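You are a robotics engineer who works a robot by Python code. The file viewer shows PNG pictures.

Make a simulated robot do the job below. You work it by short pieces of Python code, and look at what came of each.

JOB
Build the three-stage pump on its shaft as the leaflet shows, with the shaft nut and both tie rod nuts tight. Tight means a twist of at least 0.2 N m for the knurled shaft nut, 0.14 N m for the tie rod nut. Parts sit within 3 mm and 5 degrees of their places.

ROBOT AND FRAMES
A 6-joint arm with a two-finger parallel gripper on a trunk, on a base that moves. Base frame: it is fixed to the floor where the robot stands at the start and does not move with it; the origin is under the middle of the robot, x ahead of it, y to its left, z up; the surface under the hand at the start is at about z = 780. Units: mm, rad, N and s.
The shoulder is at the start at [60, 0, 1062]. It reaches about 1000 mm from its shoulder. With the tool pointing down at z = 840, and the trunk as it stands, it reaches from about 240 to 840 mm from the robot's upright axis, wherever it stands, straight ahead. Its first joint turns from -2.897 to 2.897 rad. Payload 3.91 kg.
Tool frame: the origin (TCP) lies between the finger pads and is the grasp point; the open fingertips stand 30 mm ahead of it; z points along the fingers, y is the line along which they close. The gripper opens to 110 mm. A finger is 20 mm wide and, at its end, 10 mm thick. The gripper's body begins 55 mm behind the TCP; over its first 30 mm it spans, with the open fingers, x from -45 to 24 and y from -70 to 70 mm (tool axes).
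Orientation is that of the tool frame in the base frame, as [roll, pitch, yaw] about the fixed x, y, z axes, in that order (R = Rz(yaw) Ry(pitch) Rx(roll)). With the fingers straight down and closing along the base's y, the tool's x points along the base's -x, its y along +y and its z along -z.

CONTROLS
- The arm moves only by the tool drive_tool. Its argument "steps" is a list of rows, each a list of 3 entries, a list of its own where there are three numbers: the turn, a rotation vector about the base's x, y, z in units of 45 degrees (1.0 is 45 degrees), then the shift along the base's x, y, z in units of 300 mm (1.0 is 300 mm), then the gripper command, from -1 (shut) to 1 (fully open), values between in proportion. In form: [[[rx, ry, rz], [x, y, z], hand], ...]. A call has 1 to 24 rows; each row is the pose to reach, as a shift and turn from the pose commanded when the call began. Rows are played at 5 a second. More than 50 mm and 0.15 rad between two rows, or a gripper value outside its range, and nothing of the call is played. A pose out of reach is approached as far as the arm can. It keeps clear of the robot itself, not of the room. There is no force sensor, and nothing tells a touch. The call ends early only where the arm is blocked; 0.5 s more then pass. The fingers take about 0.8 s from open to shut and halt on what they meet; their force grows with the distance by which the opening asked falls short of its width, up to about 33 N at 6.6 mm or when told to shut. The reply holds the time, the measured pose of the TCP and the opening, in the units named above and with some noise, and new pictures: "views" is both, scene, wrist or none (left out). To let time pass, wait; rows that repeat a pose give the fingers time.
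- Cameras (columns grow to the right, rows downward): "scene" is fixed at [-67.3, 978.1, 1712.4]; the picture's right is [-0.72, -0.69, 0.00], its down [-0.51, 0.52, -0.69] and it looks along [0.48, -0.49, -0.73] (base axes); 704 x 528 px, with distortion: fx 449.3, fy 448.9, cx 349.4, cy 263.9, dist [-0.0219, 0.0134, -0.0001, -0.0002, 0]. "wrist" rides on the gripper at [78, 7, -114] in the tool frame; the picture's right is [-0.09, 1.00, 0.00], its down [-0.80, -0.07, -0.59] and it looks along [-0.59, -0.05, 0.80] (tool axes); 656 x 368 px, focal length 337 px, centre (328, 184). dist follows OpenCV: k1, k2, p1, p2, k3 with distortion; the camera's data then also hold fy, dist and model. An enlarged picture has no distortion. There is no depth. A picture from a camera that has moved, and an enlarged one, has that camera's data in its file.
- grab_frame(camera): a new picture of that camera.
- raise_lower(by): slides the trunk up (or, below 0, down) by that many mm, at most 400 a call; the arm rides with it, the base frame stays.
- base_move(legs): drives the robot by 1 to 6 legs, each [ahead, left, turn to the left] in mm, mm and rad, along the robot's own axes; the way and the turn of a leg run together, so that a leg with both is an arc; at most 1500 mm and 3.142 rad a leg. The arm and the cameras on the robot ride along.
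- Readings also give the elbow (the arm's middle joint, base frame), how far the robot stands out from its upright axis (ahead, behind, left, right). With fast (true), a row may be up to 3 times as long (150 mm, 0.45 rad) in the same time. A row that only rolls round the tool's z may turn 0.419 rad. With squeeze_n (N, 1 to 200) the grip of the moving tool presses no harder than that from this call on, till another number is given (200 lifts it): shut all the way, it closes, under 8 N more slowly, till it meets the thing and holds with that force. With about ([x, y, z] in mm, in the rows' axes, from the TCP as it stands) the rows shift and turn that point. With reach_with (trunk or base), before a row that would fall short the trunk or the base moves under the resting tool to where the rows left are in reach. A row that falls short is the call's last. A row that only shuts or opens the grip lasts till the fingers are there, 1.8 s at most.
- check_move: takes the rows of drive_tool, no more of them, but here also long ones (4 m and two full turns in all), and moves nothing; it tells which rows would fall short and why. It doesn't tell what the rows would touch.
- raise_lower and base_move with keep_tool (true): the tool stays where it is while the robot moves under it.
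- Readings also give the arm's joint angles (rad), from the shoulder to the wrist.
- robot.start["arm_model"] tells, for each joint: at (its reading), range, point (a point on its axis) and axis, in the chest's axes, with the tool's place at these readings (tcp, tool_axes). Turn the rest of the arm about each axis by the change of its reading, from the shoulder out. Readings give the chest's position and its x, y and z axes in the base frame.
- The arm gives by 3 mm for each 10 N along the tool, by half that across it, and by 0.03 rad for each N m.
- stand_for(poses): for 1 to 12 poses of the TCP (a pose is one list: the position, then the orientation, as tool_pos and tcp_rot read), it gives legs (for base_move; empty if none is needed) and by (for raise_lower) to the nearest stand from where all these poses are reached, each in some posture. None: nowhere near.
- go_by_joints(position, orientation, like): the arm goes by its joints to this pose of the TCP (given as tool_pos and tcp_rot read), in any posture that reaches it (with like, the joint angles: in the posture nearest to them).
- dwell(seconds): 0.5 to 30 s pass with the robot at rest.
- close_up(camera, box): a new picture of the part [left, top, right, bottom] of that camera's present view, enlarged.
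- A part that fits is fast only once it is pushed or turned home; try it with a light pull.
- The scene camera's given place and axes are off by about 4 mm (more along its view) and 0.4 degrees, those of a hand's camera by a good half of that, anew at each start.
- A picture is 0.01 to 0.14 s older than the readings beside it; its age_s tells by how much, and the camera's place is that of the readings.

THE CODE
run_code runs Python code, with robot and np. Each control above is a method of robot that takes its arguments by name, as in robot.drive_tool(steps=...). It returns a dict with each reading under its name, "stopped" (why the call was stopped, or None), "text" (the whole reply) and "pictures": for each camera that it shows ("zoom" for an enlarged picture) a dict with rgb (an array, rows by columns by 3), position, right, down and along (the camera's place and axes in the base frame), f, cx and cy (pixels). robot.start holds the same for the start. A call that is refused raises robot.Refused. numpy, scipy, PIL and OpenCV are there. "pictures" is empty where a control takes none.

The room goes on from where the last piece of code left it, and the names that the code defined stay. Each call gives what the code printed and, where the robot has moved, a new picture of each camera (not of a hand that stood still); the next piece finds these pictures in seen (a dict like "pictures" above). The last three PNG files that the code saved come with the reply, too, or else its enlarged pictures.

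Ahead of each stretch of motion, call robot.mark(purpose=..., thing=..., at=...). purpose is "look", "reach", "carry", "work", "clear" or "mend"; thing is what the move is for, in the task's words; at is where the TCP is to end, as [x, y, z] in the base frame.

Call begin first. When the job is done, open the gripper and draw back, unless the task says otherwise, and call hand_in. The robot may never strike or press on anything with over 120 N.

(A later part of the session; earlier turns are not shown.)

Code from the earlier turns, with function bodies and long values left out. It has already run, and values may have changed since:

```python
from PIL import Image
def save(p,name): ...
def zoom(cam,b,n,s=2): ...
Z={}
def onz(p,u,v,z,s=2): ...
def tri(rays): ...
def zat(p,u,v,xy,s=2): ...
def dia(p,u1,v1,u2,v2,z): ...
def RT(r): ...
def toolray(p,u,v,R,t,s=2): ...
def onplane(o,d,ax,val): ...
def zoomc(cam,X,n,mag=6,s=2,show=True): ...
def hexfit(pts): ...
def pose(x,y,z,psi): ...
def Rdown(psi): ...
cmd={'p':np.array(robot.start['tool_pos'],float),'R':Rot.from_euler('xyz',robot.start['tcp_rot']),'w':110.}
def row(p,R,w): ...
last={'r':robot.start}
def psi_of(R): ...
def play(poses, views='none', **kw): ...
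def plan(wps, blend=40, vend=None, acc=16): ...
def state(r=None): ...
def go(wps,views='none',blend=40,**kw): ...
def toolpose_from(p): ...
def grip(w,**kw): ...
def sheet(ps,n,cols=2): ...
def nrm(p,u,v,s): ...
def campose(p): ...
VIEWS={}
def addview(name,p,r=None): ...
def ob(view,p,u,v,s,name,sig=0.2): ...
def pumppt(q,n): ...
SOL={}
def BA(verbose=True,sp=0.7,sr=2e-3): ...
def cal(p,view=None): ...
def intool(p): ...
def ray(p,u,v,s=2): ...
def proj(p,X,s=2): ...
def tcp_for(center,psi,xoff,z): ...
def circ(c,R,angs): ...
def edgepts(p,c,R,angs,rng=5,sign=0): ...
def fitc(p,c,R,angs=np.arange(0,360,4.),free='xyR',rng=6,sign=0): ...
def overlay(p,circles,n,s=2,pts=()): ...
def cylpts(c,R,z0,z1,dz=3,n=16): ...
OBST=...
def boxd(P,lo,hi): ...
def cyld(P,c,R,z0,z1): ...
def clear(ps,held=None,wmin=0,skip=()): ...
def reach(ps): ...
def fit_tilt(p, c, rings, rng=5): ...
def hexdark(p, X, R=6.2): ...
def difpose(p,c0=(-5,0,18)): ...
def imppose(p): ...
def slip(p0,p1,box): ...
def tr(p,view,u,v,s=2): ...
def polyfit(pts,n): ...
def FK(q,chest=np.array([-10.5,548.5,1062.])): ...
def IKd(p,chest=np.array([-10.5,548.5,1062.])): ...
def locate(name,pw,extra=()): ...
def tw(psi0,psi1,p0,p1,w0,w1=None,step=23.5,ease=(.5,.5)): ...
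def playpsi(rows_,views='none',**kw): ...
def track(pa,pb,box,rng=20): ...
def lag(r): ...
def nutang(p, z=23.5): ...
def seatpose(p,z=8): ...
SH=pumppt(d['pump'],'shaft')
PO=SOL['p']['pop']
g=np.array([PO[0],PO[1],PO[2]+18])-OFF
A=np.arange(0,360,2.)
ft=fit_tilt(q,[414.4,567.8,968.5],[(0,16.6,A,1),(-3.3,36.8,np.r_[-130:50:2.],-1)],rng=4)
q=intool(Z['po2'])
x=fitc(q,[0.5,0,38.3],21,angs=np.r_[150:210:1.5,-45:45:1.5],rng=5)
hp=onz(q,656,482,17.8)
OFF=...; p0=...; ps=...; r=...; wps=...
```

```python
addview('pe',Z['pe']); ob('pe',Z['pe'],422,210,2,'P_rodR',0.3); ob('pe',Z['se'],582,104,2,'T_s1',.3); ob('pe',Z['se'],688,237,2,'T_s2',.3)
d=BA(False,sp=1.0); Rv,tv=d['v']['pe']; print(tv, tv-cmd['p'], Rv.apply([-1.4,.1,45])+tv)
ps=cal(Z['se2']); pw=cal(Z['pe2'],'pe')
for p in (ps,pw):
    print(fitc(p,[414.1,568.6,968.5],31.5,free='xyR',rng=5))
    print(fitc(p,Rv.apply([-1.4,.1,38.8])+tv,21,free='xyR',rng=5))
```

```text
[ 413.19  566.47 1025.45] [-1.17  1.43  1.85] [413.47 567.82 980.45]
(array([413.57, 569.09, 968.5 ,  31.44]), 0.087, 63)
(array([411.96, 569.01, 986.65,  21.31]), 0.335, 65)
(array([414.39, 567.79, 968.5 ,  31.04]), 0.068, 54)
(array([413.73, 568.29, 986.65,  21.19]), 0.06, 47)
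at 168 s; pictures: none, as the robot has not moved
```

```python
for k in ('headB','nutsB','r'):
    im=Image.fromarray(Z[k]['rgb']); im.resize((im.width*2,im.height*2),Image.LANCZOS).save(k+'.png'); print(k,Z[k]['position'])
print(robot.start['arm_model']); print(last['r']['text'])
```

```text
headB [ 433.2  -41.5 1216.5]
nutsB [ 433.2  -41.5 1216.5]
r [ -67.3  978.1 1712.4]
{'at': [0.50231, 0.3283, 0.0, 1.35856, 0.0, 1.45456, -0.50213], 'range': [[-2.86234, 2.86234], [-1.46608, 2.05949], [0.0, 0.0], [0.03491, 2.6529], [-2.86234, 2.86234], [-2.00713, 2.00713], [-3.00197, 3.00197]], 'point': [[59.5, 0.6, -182.8], [59.4, 0.7, -2.8], [95.8, -19.2, 119.3], [139.2, -43.0, 420.4], [234.5, -95.3, 357.5], [416.3, -269.4, 329.3], [416.3, -269.5, 259.3]], 'axis': [[0.0006, -0.0007, -1.0], [0.4814, 0.8765, -0.0003], [0.0, 0.0, 0.0], [0.4814, 0.8765, -0.0003], [0.8707, -0.4782, -0.1151], [0.4814, 0.8765, -0.0004], [0.0005, -0.0007, -1.0]], 'slides': [False, False, False, False, False, False, False], 'tcp': [416.4, -269.6, 124.3], 'tool_axes': [[-1.0, 0.0, -0.0005], [0.0, 1.0, -0.0007], [0.0005, -0.0007, -1.0]]}
clock: 168.3
tool_pos: [412.8, 566.8, 1026.1]
tcp_rot: [-3.14, -0.002, -1.817]
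grip_width: 12.9
joint angles: [-0.23, 0.192, 0.0, 1.709, -0.002, 1.241, -1.093]
elbow: [82.4, 553.8, 1394.9]
joints allow a turn about the tool's z of: [4.014, -1.92]
trunk travel left (down, up): [-377.0, 163.0]
robot x, y, heading: [-11.2, 547.5, 0.009]
stands out: [483.0, 280.0, 280.0, 280.0]
chest position: [-10.1, 549.5, 962.6]
chest axes: [[1.0, 0.0015, -0.0004], [-0.0015, 1.0, -0.0002], [0.0004, 0.0002, 1.0]]
at 168 s; pictures: headB.png, nutsB.png, r.png
```

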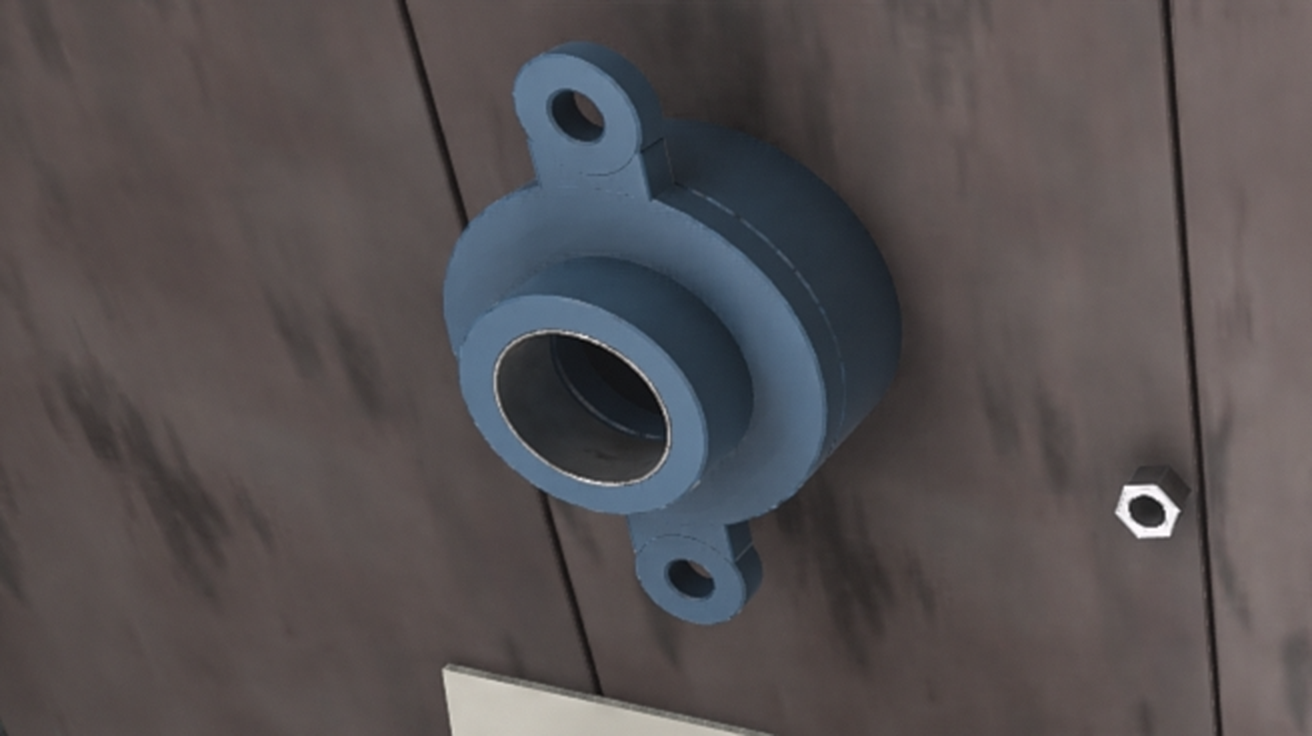

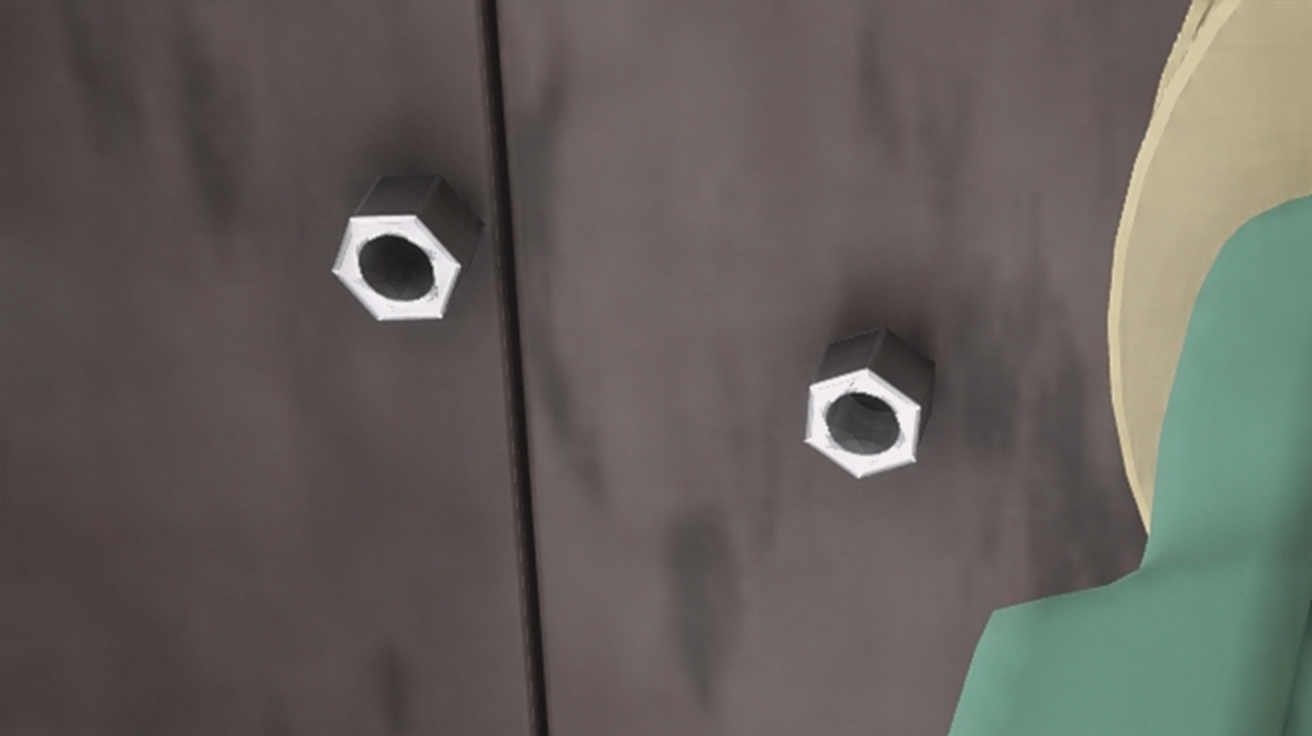

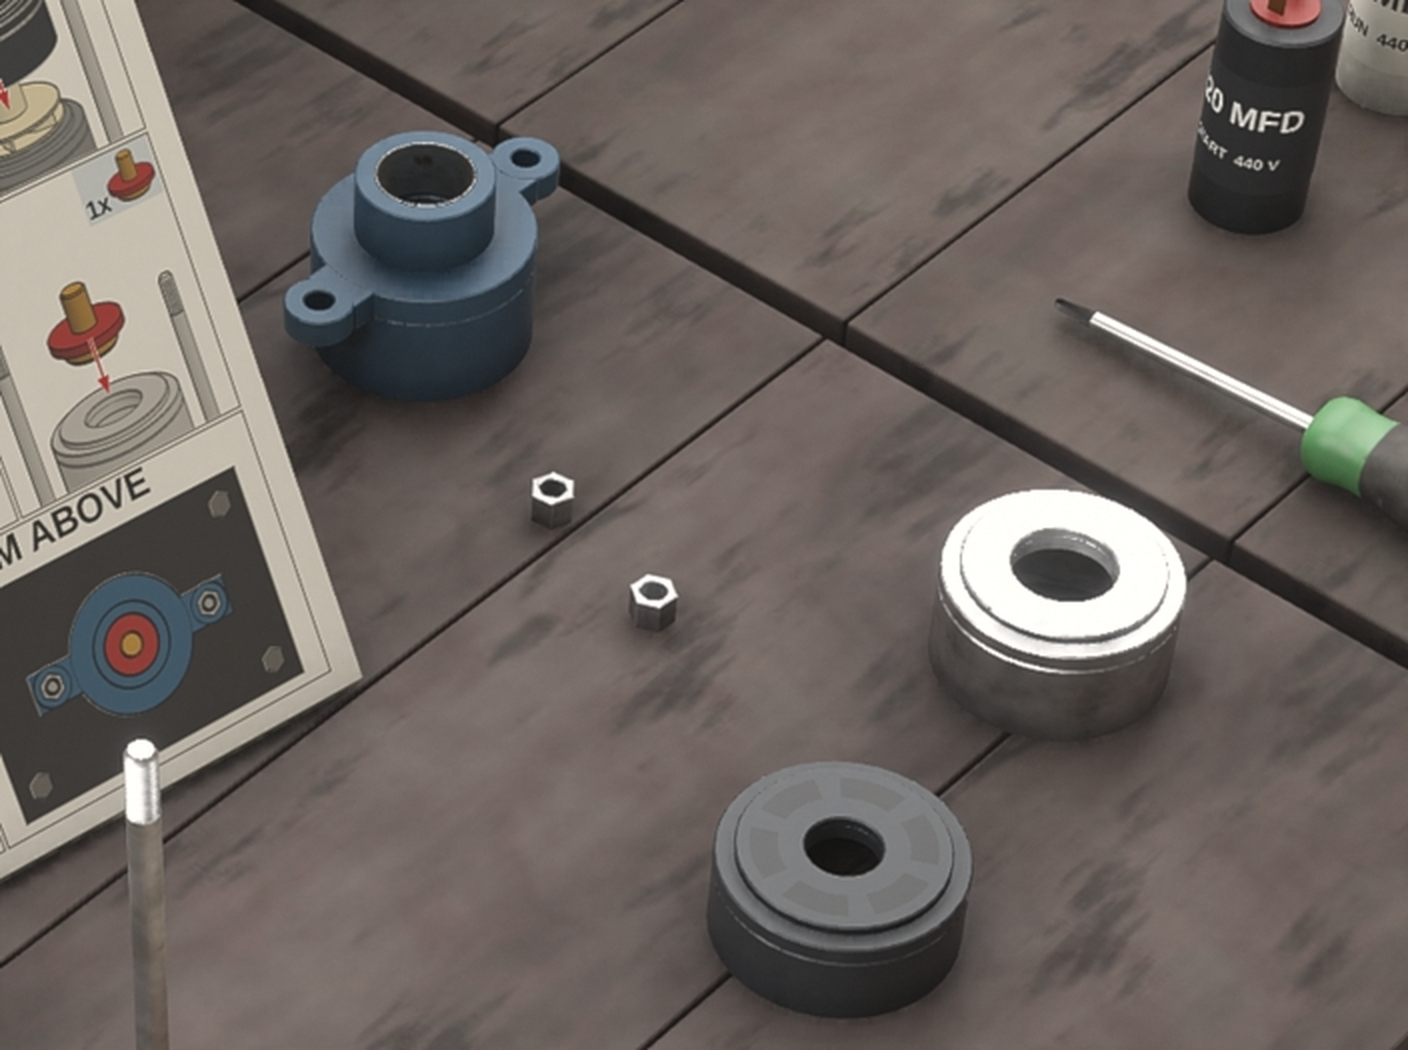

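```python
tgt=cmd['p']+[0.7,-0.1,-13.8]
robot.mark(purpose='carry',thing='poppet',at=(tgt+OFF).tolist())
r=go([dict(p=cmd['p']+[0.7,-0.1,-4],v=6,b=2),dict(p=tgt,v=5)])
Z['pf']=zoomc('wrist',np.array([414.1,568.6,975]),'pf',mag=3)
Z['sf']=zoomc('scene',np.array([414.1,568.6,1000]),'sf',mag=6)
```

```text
3 rows
t 169.3 pos [414.3, 567.4, 1011.1] err [-0.76  2.46  1.3 ] psi 75.89 roterr(mrad) [-2.33 -1.06 -1.86] w 12.9 J [-0.23, 0.215, 0.0, 1.73, -0.002, 1.199, -1.093] base [-11.2, 547.5, 0.009] chest [-10.1, 549.5, 962.6]
at 169 s; pictures: scene, wrist, pf.png, sf.png
```

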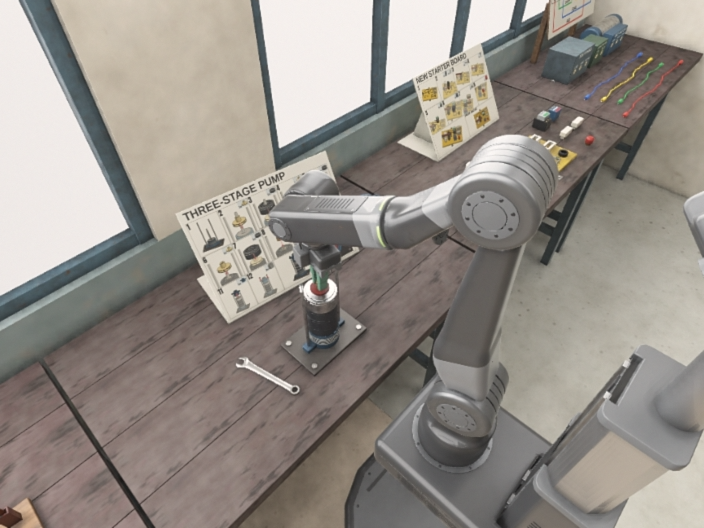

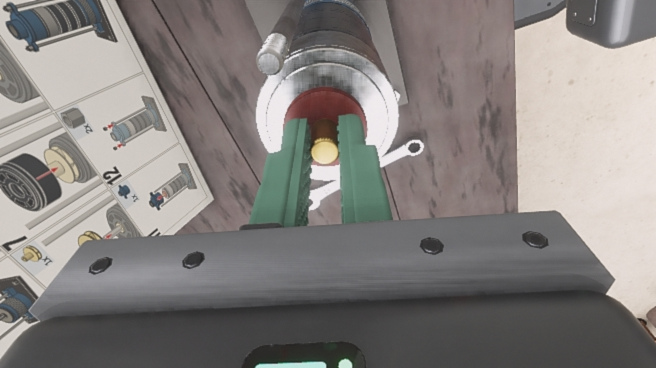

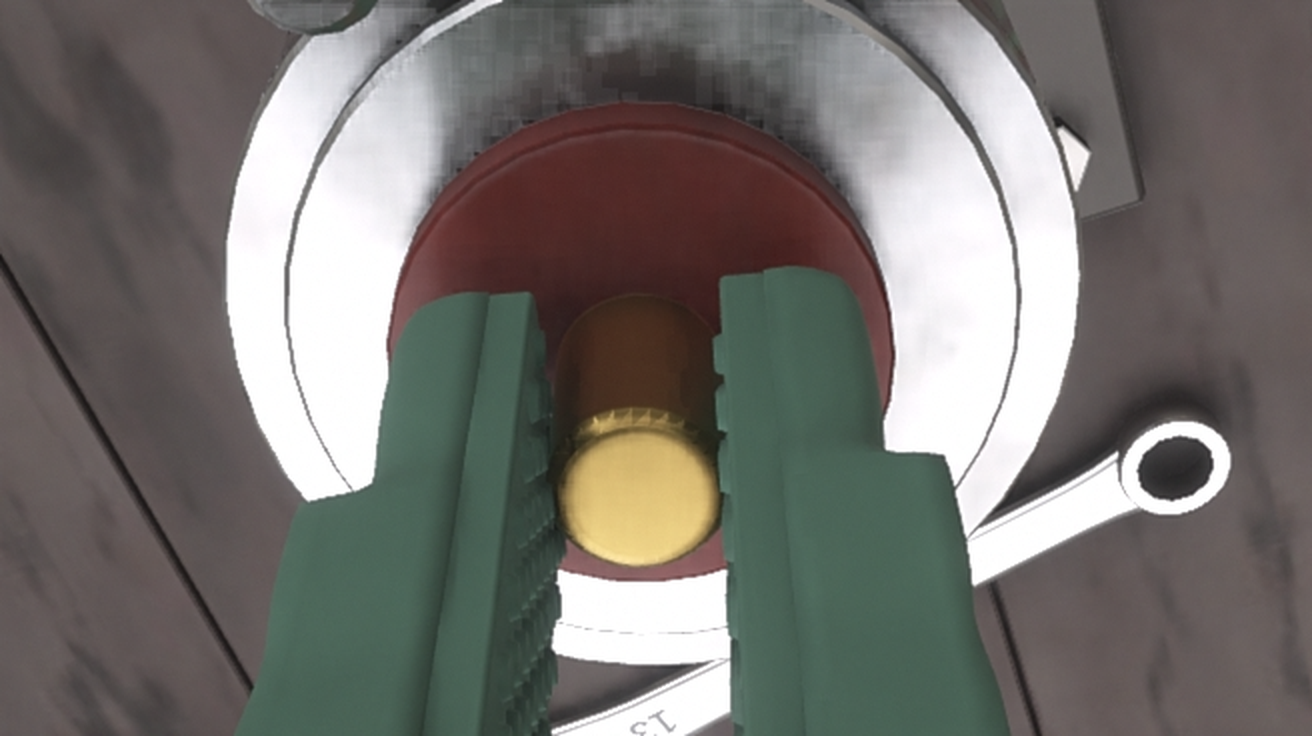

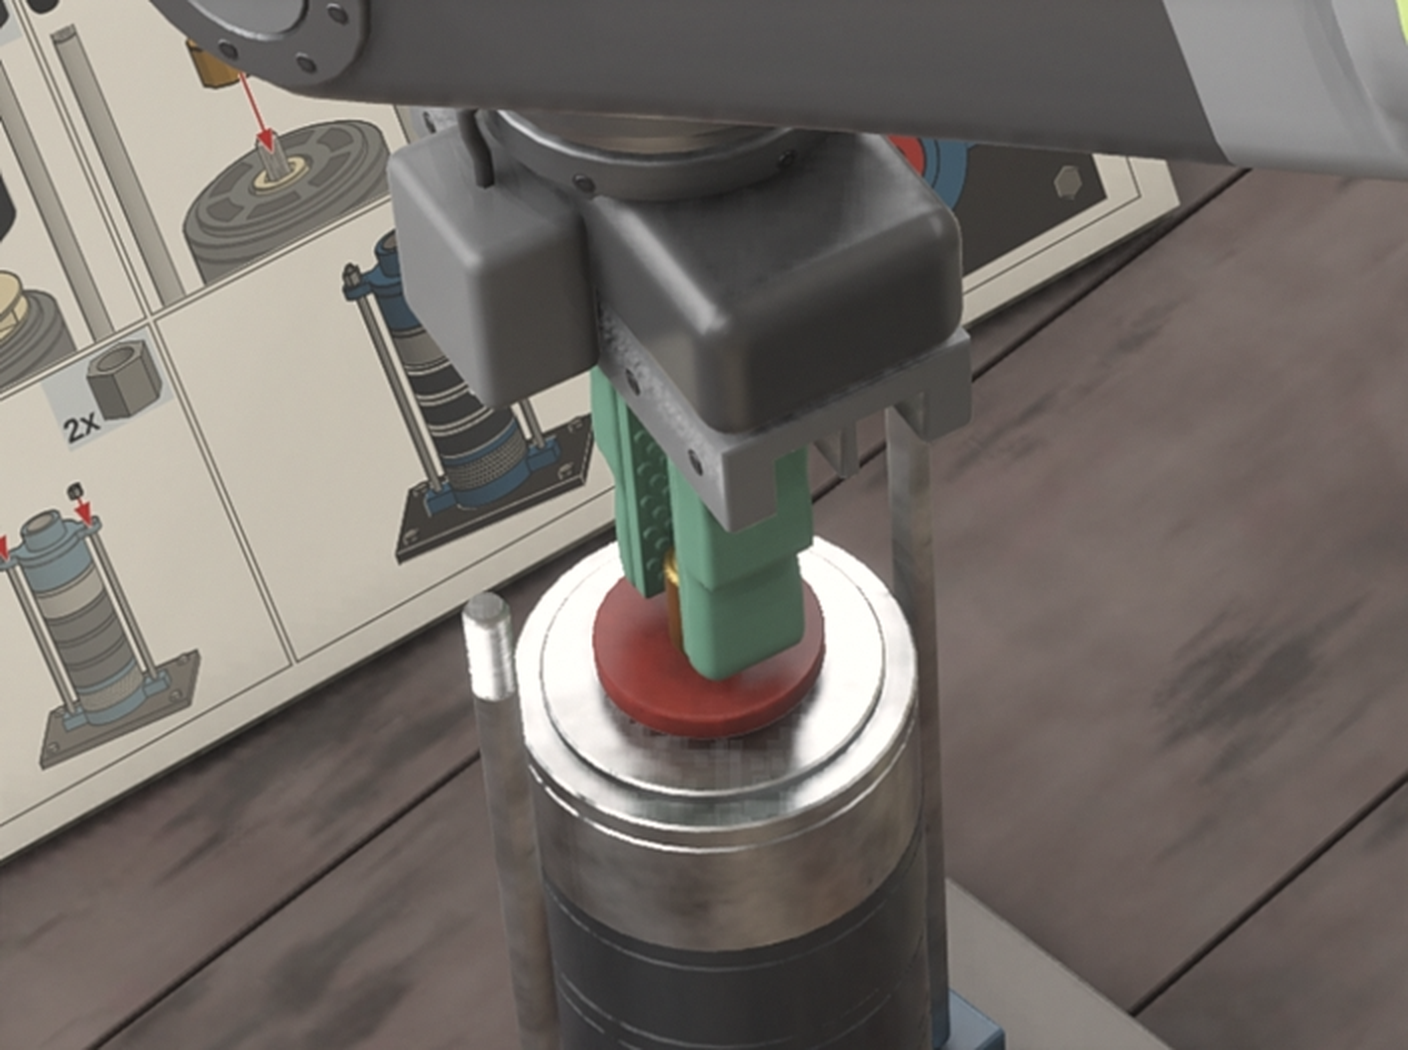

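```python
print(list(VIEWS))
pB=cal(Z['nutsB'],'B') if 'B' in VIEWS else cal(Z['nutsB'])
for pts in ([(351,216),(415,215),(461,266),(442,318),(379,320),(332,270)],[(810,388),(867,368),(921,408),(916,461),(859,478),(805,441)]):
    print(hexfit([onz(pB,u,v,789.6) for u,v in pts]))
print(OBST['leaflet'].shape, OBST['leaflet'].min(0), OBST['leaflet'].max(0))
CH=np.array(last['r']['chest position'])
def forearm(p,chest=None):
    chest=CH if chest is None else chest
    q=IKd(p,chest); _,_,pts=FK([q[0],q[1],0,q[2],0,q[3],0],chest)
    left=np.array([np.sin(q[0]),np.cos(q[0]),0]); e=pts[5]+65*left
    return pts[4],e,left,q
def armclear(ps):
    best=(1e9,)
    for p,R,w in ps:
        a,e,left,q=forearm(p+OFF); L=np.linalg.norm(e-a); u=(e-a)/L
        X=OBST['leaflet']; t=np.clip((X-a)@u,-150,L); dd=np.linalg.norm(X-(a+t[:,None]*u),axis=1)
        if dd.min()<best[0]: best=(round(dd.min(),1),p.round(),X[dd.argmin()].round())
    print('forearm axis to leaflet',best)
a,e,left,q=forearm(np.array(last['r']['tool_pos'])); print(a,e,left,q)
Z['fa']=zoomc('scene',e+30*left,'fa',mag=5)
overlay(cal(Z['fa']),[], 'fa',pts=[e+k*left for k in (0,20,30,40,50)])
Z['lc']=zoomc('scene',np.array([690,240,950]),'lc',mag=4)
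```

```text
['0', '1', '2', 'B', 'C', 'D', 'E', 'H', 'L', 'P', 'S', 'V', 'X', 'Y', 'Z1', 'Z3', 'a', 'b', 'pe']
(array([565.52, 191.14]), np.float64(7.58), np.float64(9.2), np.float64(0.17))
(array([511.98, 205.04]), np.float64(7.54), np.float64(25.5), np.float64(0.17))
(2193, 3) [558. 262. 780.] [ 810.  705. 1048.]
[ 176.49  579.78 1303.14] [ 399.53  630.93 1216.25] [-0.22  0.97  0.  ] [-0.226, 0.21, 1.724, 1.207]
at 169 s; pictures: fa.png, lc.png
```

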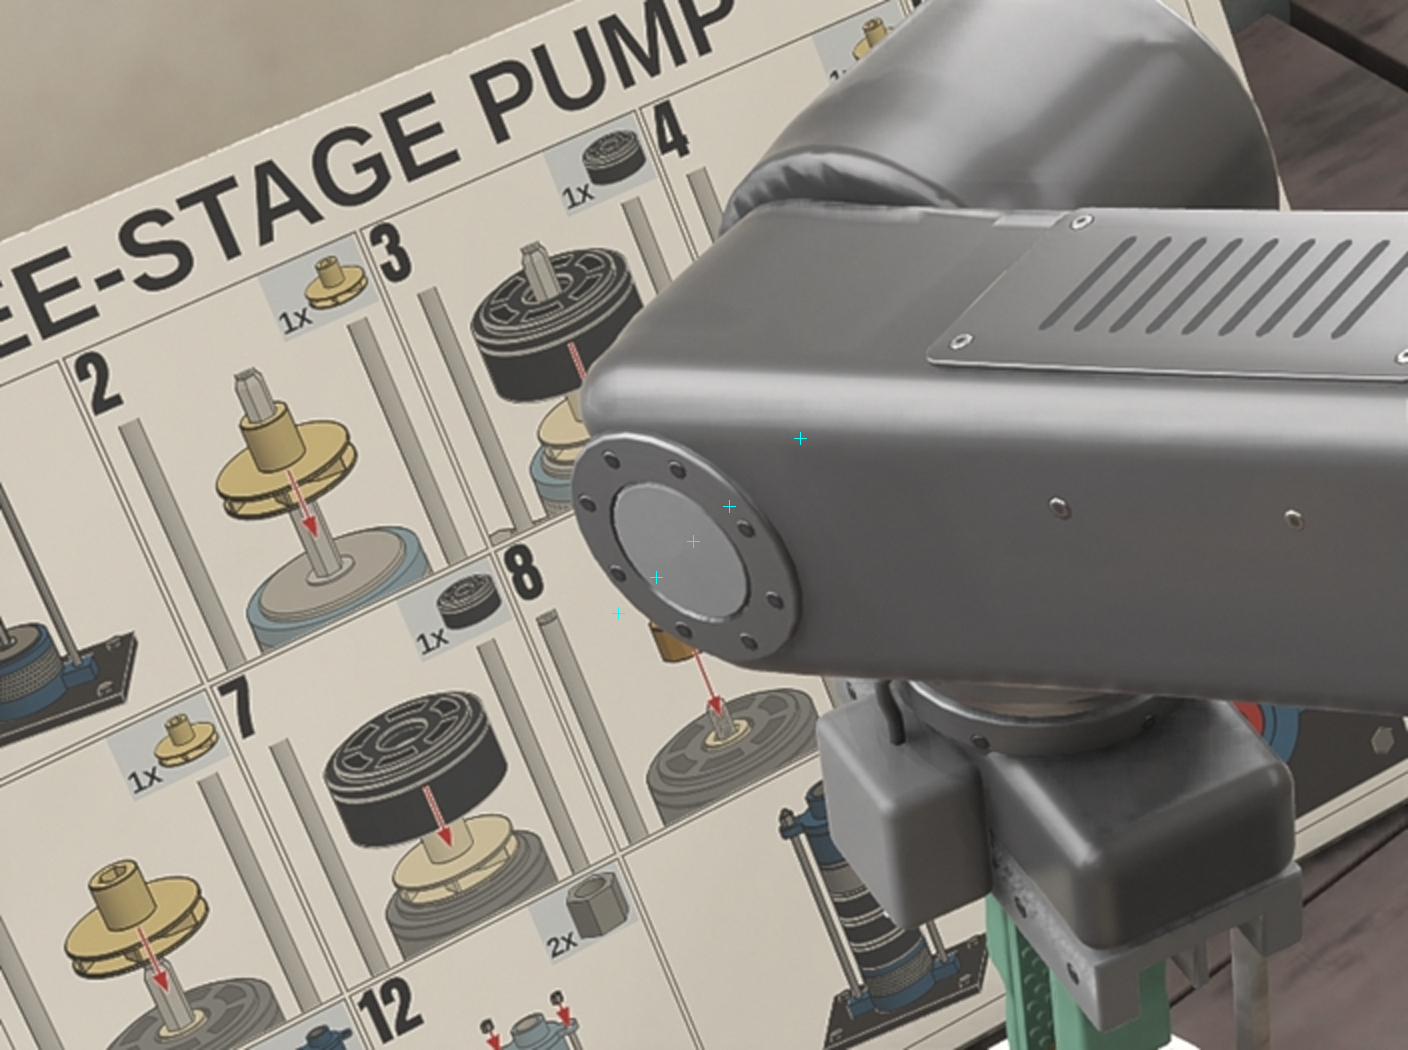

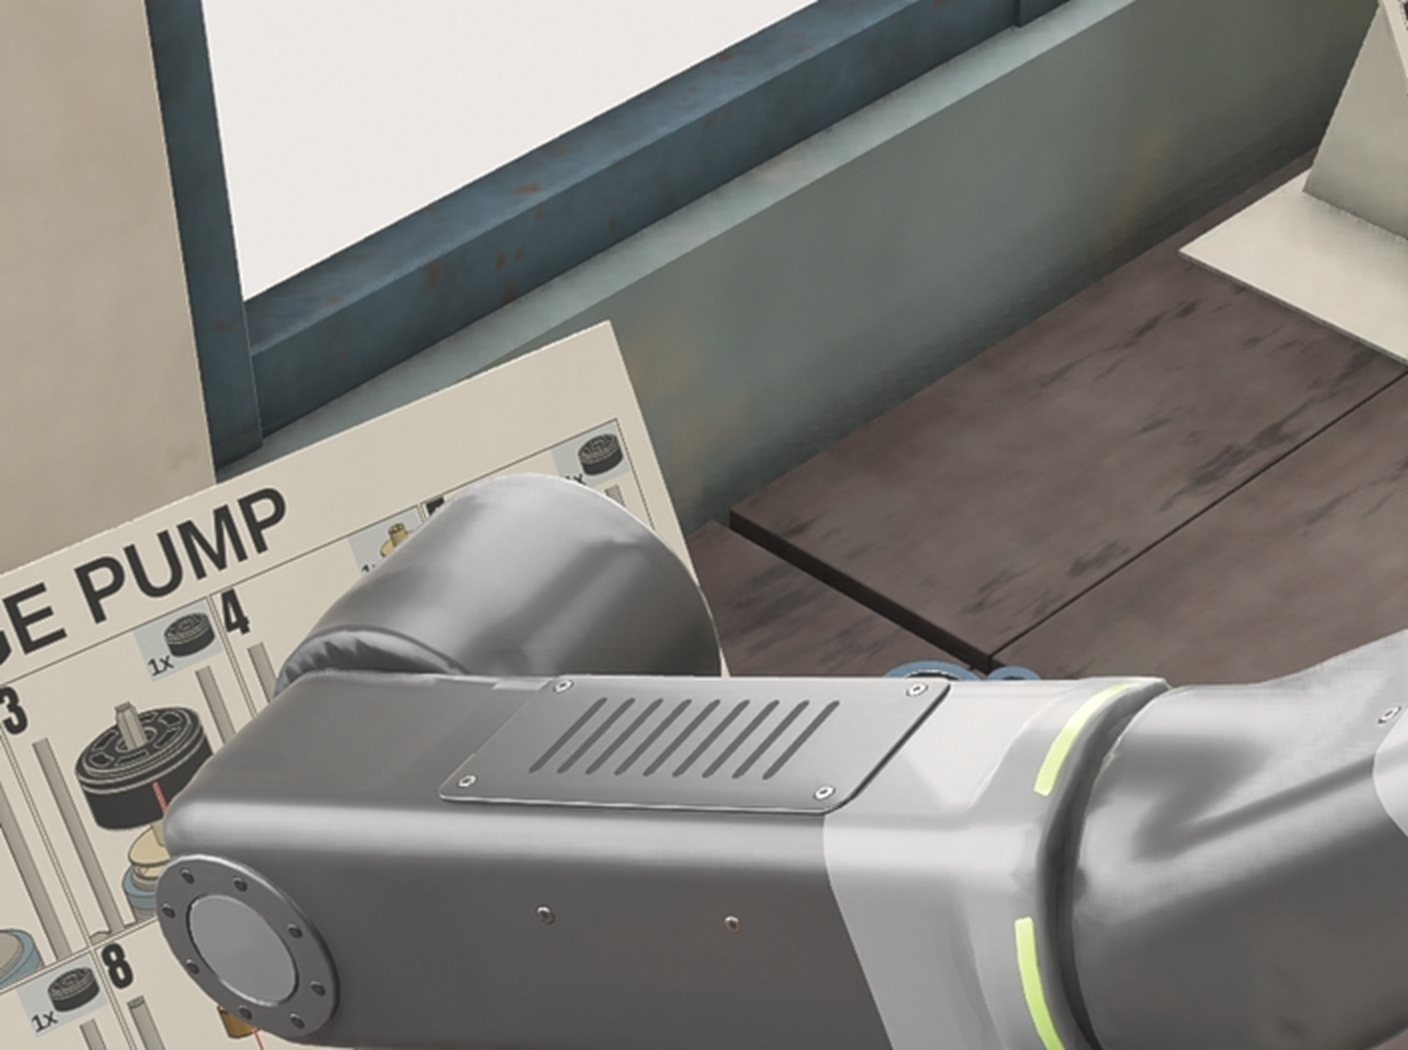

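```python
HD=np.array([656.5,153.0])
p0=cmd['p'].copy()
hov=np.array([*HD,897])-OFF
saved=dict(cmd); cmd['w']=28.
wps=[dict(p=p0+[0,0,88],psi=78,w=40,b=45),dict(p=[600,215,1040],psi=88,w=70,b=120),dict(p=hov+[0,0,50],psi=90,b=30),dict(p=hov,v=25)]
ps=plan(wps); print(len(ps)); clear(ps,skip=('shaft',)); armclear(ps); armclear([(hov+[0,0,-43],Rdown(90),70)]); reach(ps)
cmd.update(saved)
```

```text
17
{('stack', 'finger'): (22.2, [415.0, 566.0, 1016.0])}
forearm axis to leaflet (np.float64(78.2), array([657., 152., 895.]), array([ 705.,  265., 1048.]))
forearm axis to leaflet (np.float64(57.6), array([657., 152., 852.]), array([ 705.,  265., 1048.]))
every row is in reach
at 169 s; pictures: scene, wrist
```

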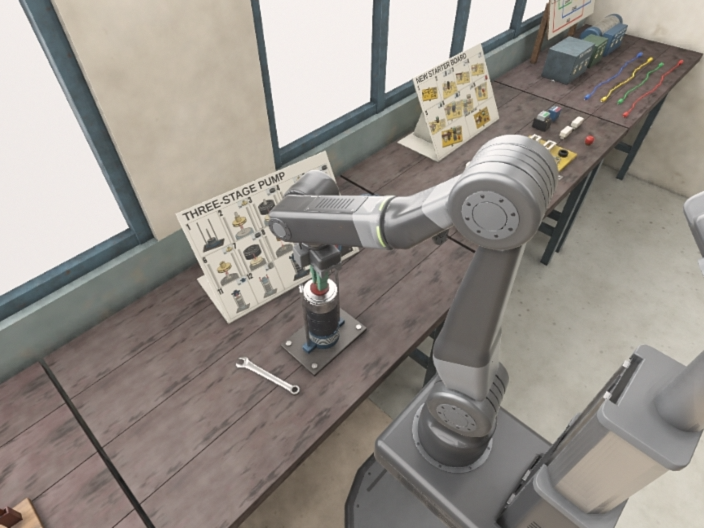

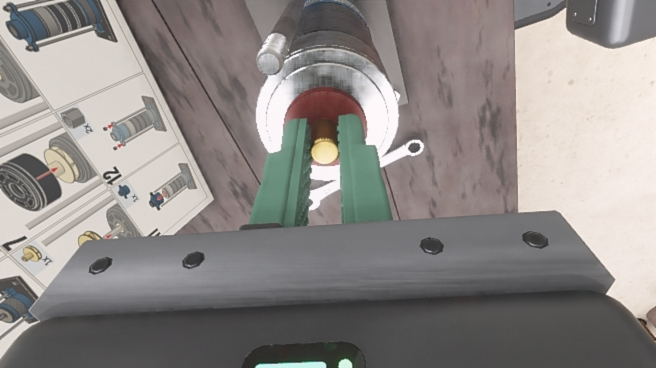

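```python
robot.mark(purpose='clear',thing='poppet',at=(p0+OFF+[0,0,60]).tolist())
grip(28)
robot.mark(purpose='reach',thing='head',at=[656.5,153.0,854.5])
r=go(wps)
Z['hw']=zoomc('wrist',np.array([*HD,830]),'hw',mag=2)
Z['sg']=zoomc('scene',np.array([414.1,568.6,980]),'sg',mag=6)
Z['sh2']=zoomc('scene',np.array([680,200,980]),'sh2',mag=3)
```

```text
grip 27.9 t 170.0
17 rows
t 174.4 pos [656.0, 153.4, 895.7] err [-0.8  1.8  1.1] psi 89.93 roterr(mrad) [ 3.    1.59 -1.2 ] w 69.6 J [0.489, 1.129, 0.0, 0.555, 0.0, 1.457, -2.056] base [-11.2, 547.5, 0.009] chest [-9.8, 547.3, 964.1]
at 174 s; pictures: scene, wrist, hw.png, sg.png, sh2.png
```

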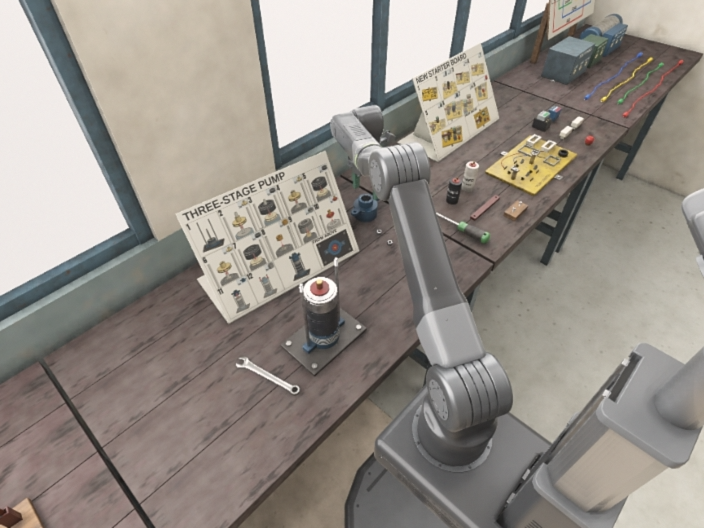

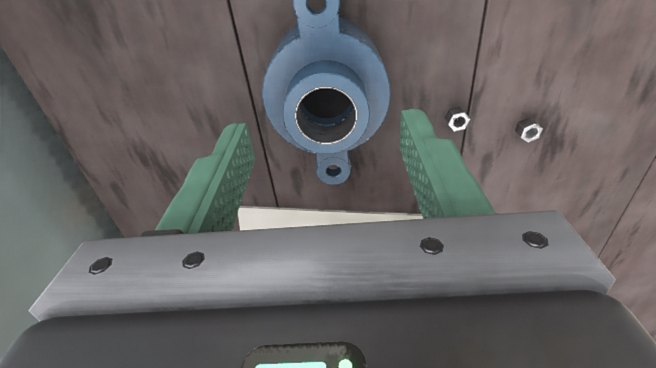

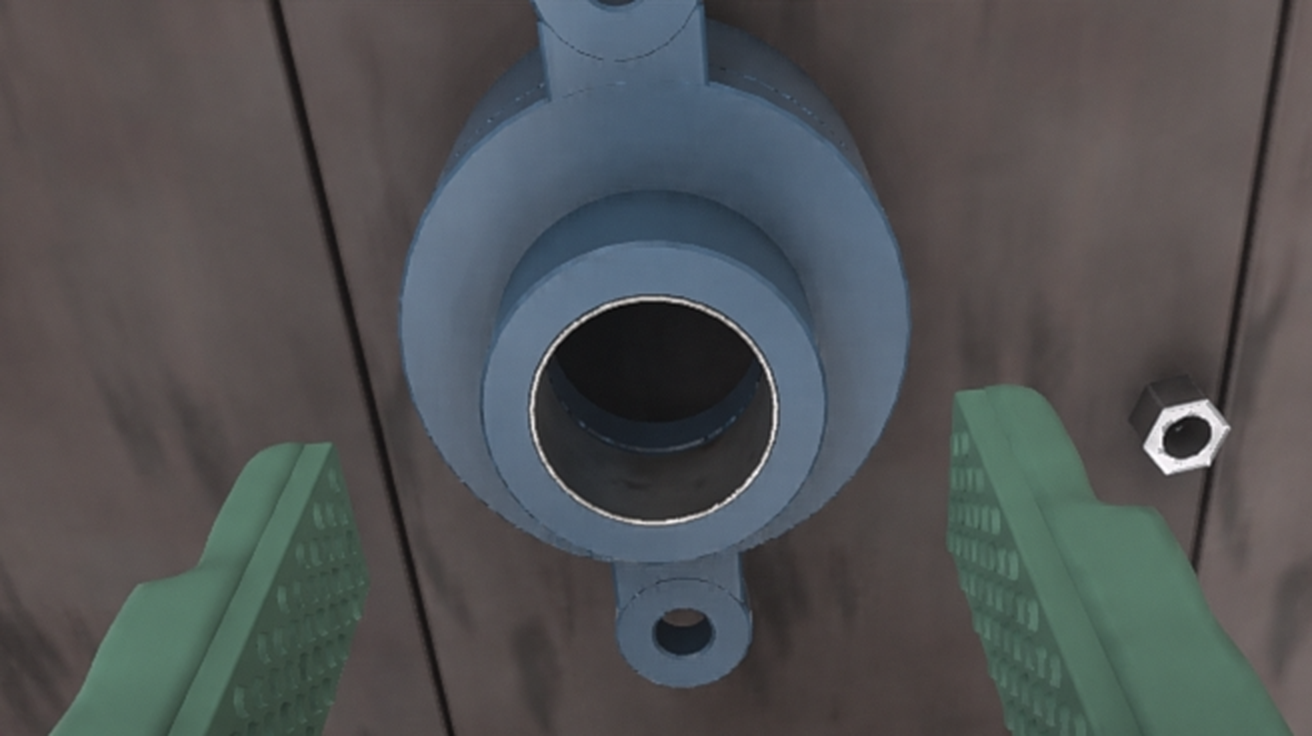

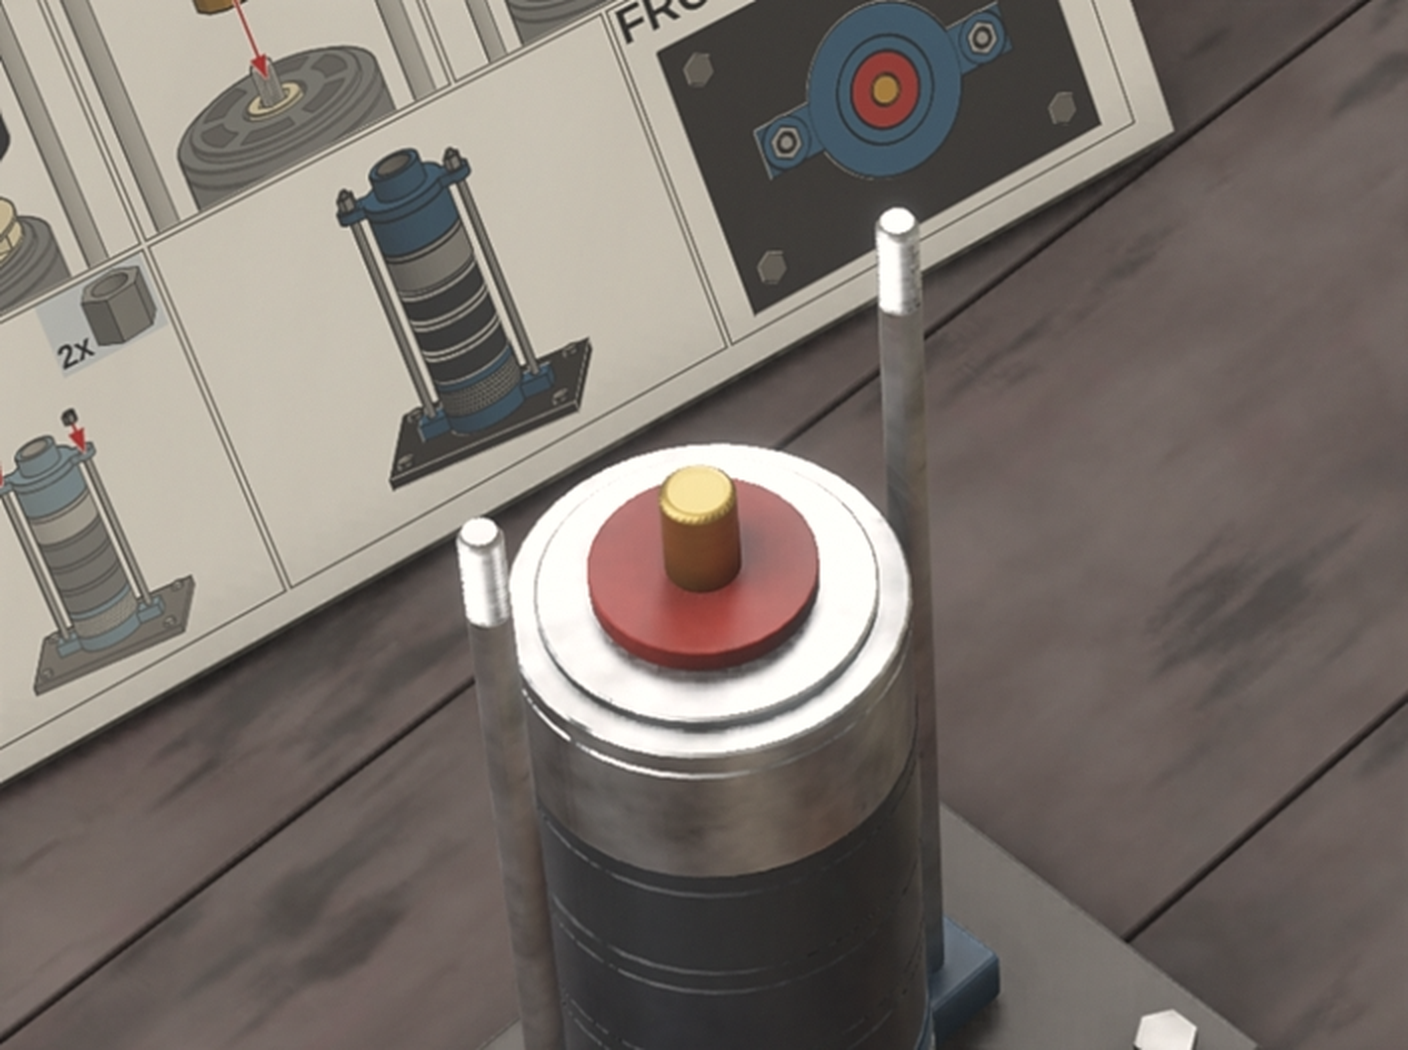

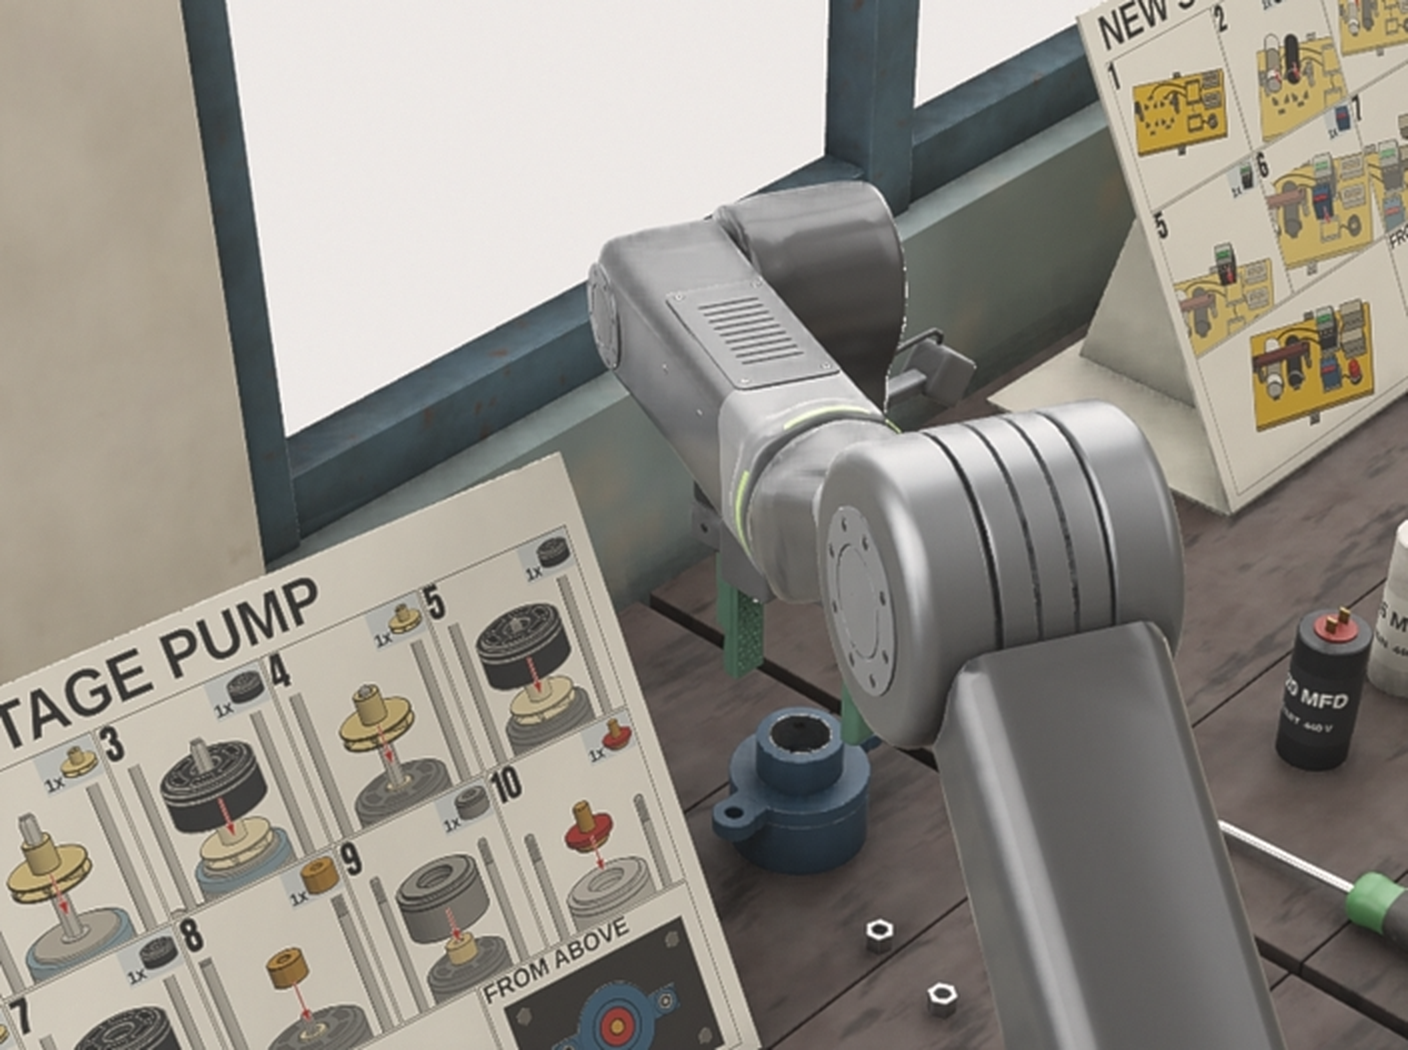

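```python
ps=cal(Z['sg'])
print('seat',fitc(ps,[414.1,568.6,968.5],31.4,free='xyR',rng=5)); print('poppet disc',fitc(ps,[414.1,568.6,973.2],21.2,angs=np.r_[np.arange(-130,40,4.)],free='xy',rng=6), 'stem', fitc(ps,[414.1,568.6,994],6,free='xyR',rng=8))
# leaflet corner
p2=cal(Z['sh2']); o,dv=ray(p2,559,453,2); B0=onz(ps,1174,131,779); print('B0',B0)
e=np.array([621-558,705-287,0.]); e/=np.linalg.norm(e); t=((B0-o)@e)/(dv@e); print('top corner',o+t*dv)
W=robot.grab_frame(camera='wrist')['pictures']['wrist']; Z['hW']=W
Z['eB']=zoomc('wrist',np.array([656.7,102.6,821.5]),'eB',mag=6); Z['eA']=zoomc('wrist',np.array([656.4,203.2,821.5]),'eA',mag=6)
Z['nw']=zoomc('wrist',np.array([540,198,789.6]),'nw',mag=5)
pw=cal(Z['hw'])
print('bore',fitc(pw,[*HD,843.8],15.5,free='xyR',rng=6,sign=1)); print('boss',fitc(pw,[*HD,843.8],22.5,free='xyR',rng=6)); print('body',fitc(pw,[*HD,821.5],37,free='xyR',rng=6))
print('eA',fitc(cal(Z['eA']),[656.4,203.2,821.5],5,free='xyR',rng=12,sign=1)); print('eB',fitc(cal(Z['eB']),[656.7,102.6,821.5],5,free='xyR',rng=12,sign=1))
print(toolpose_from(Z['hw'])[1])
```

```text
seat (array([413.88, 569.52, 968.5 ,  30.99]), 0.137, 71)
poppet disc (array([414.51, 568.82, 973.2 ,  21.2 ]), 0.103, 36) stem (array([414.45, 568.32, 994.  ,   5.74]), 0.096, 87)
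B0 [558.58 286.58 779.  ]
top corner [ 708.66  263.96 1039.3 ]
bore (array([656.34, 153.85, 843.8 ,  15.87]), 0.032, 90)
boss (array([656.26, 153.32, 843.8 ,  22.96]), 0.13, 82)
body (array([656.35, 153.9 , 821.5 ,  36.93]), 0.068, 70)
eA (array([656.11, 204.09, 821.5 ,   4.85]), 0.04, 84)
eB (array([656.55, 102.44, 821.5 ,   5.39]), 0.058, 36)
[656.8  152.78 897.  ]
at 174 s; pictures: eB.png, eA.png, nw.png
```

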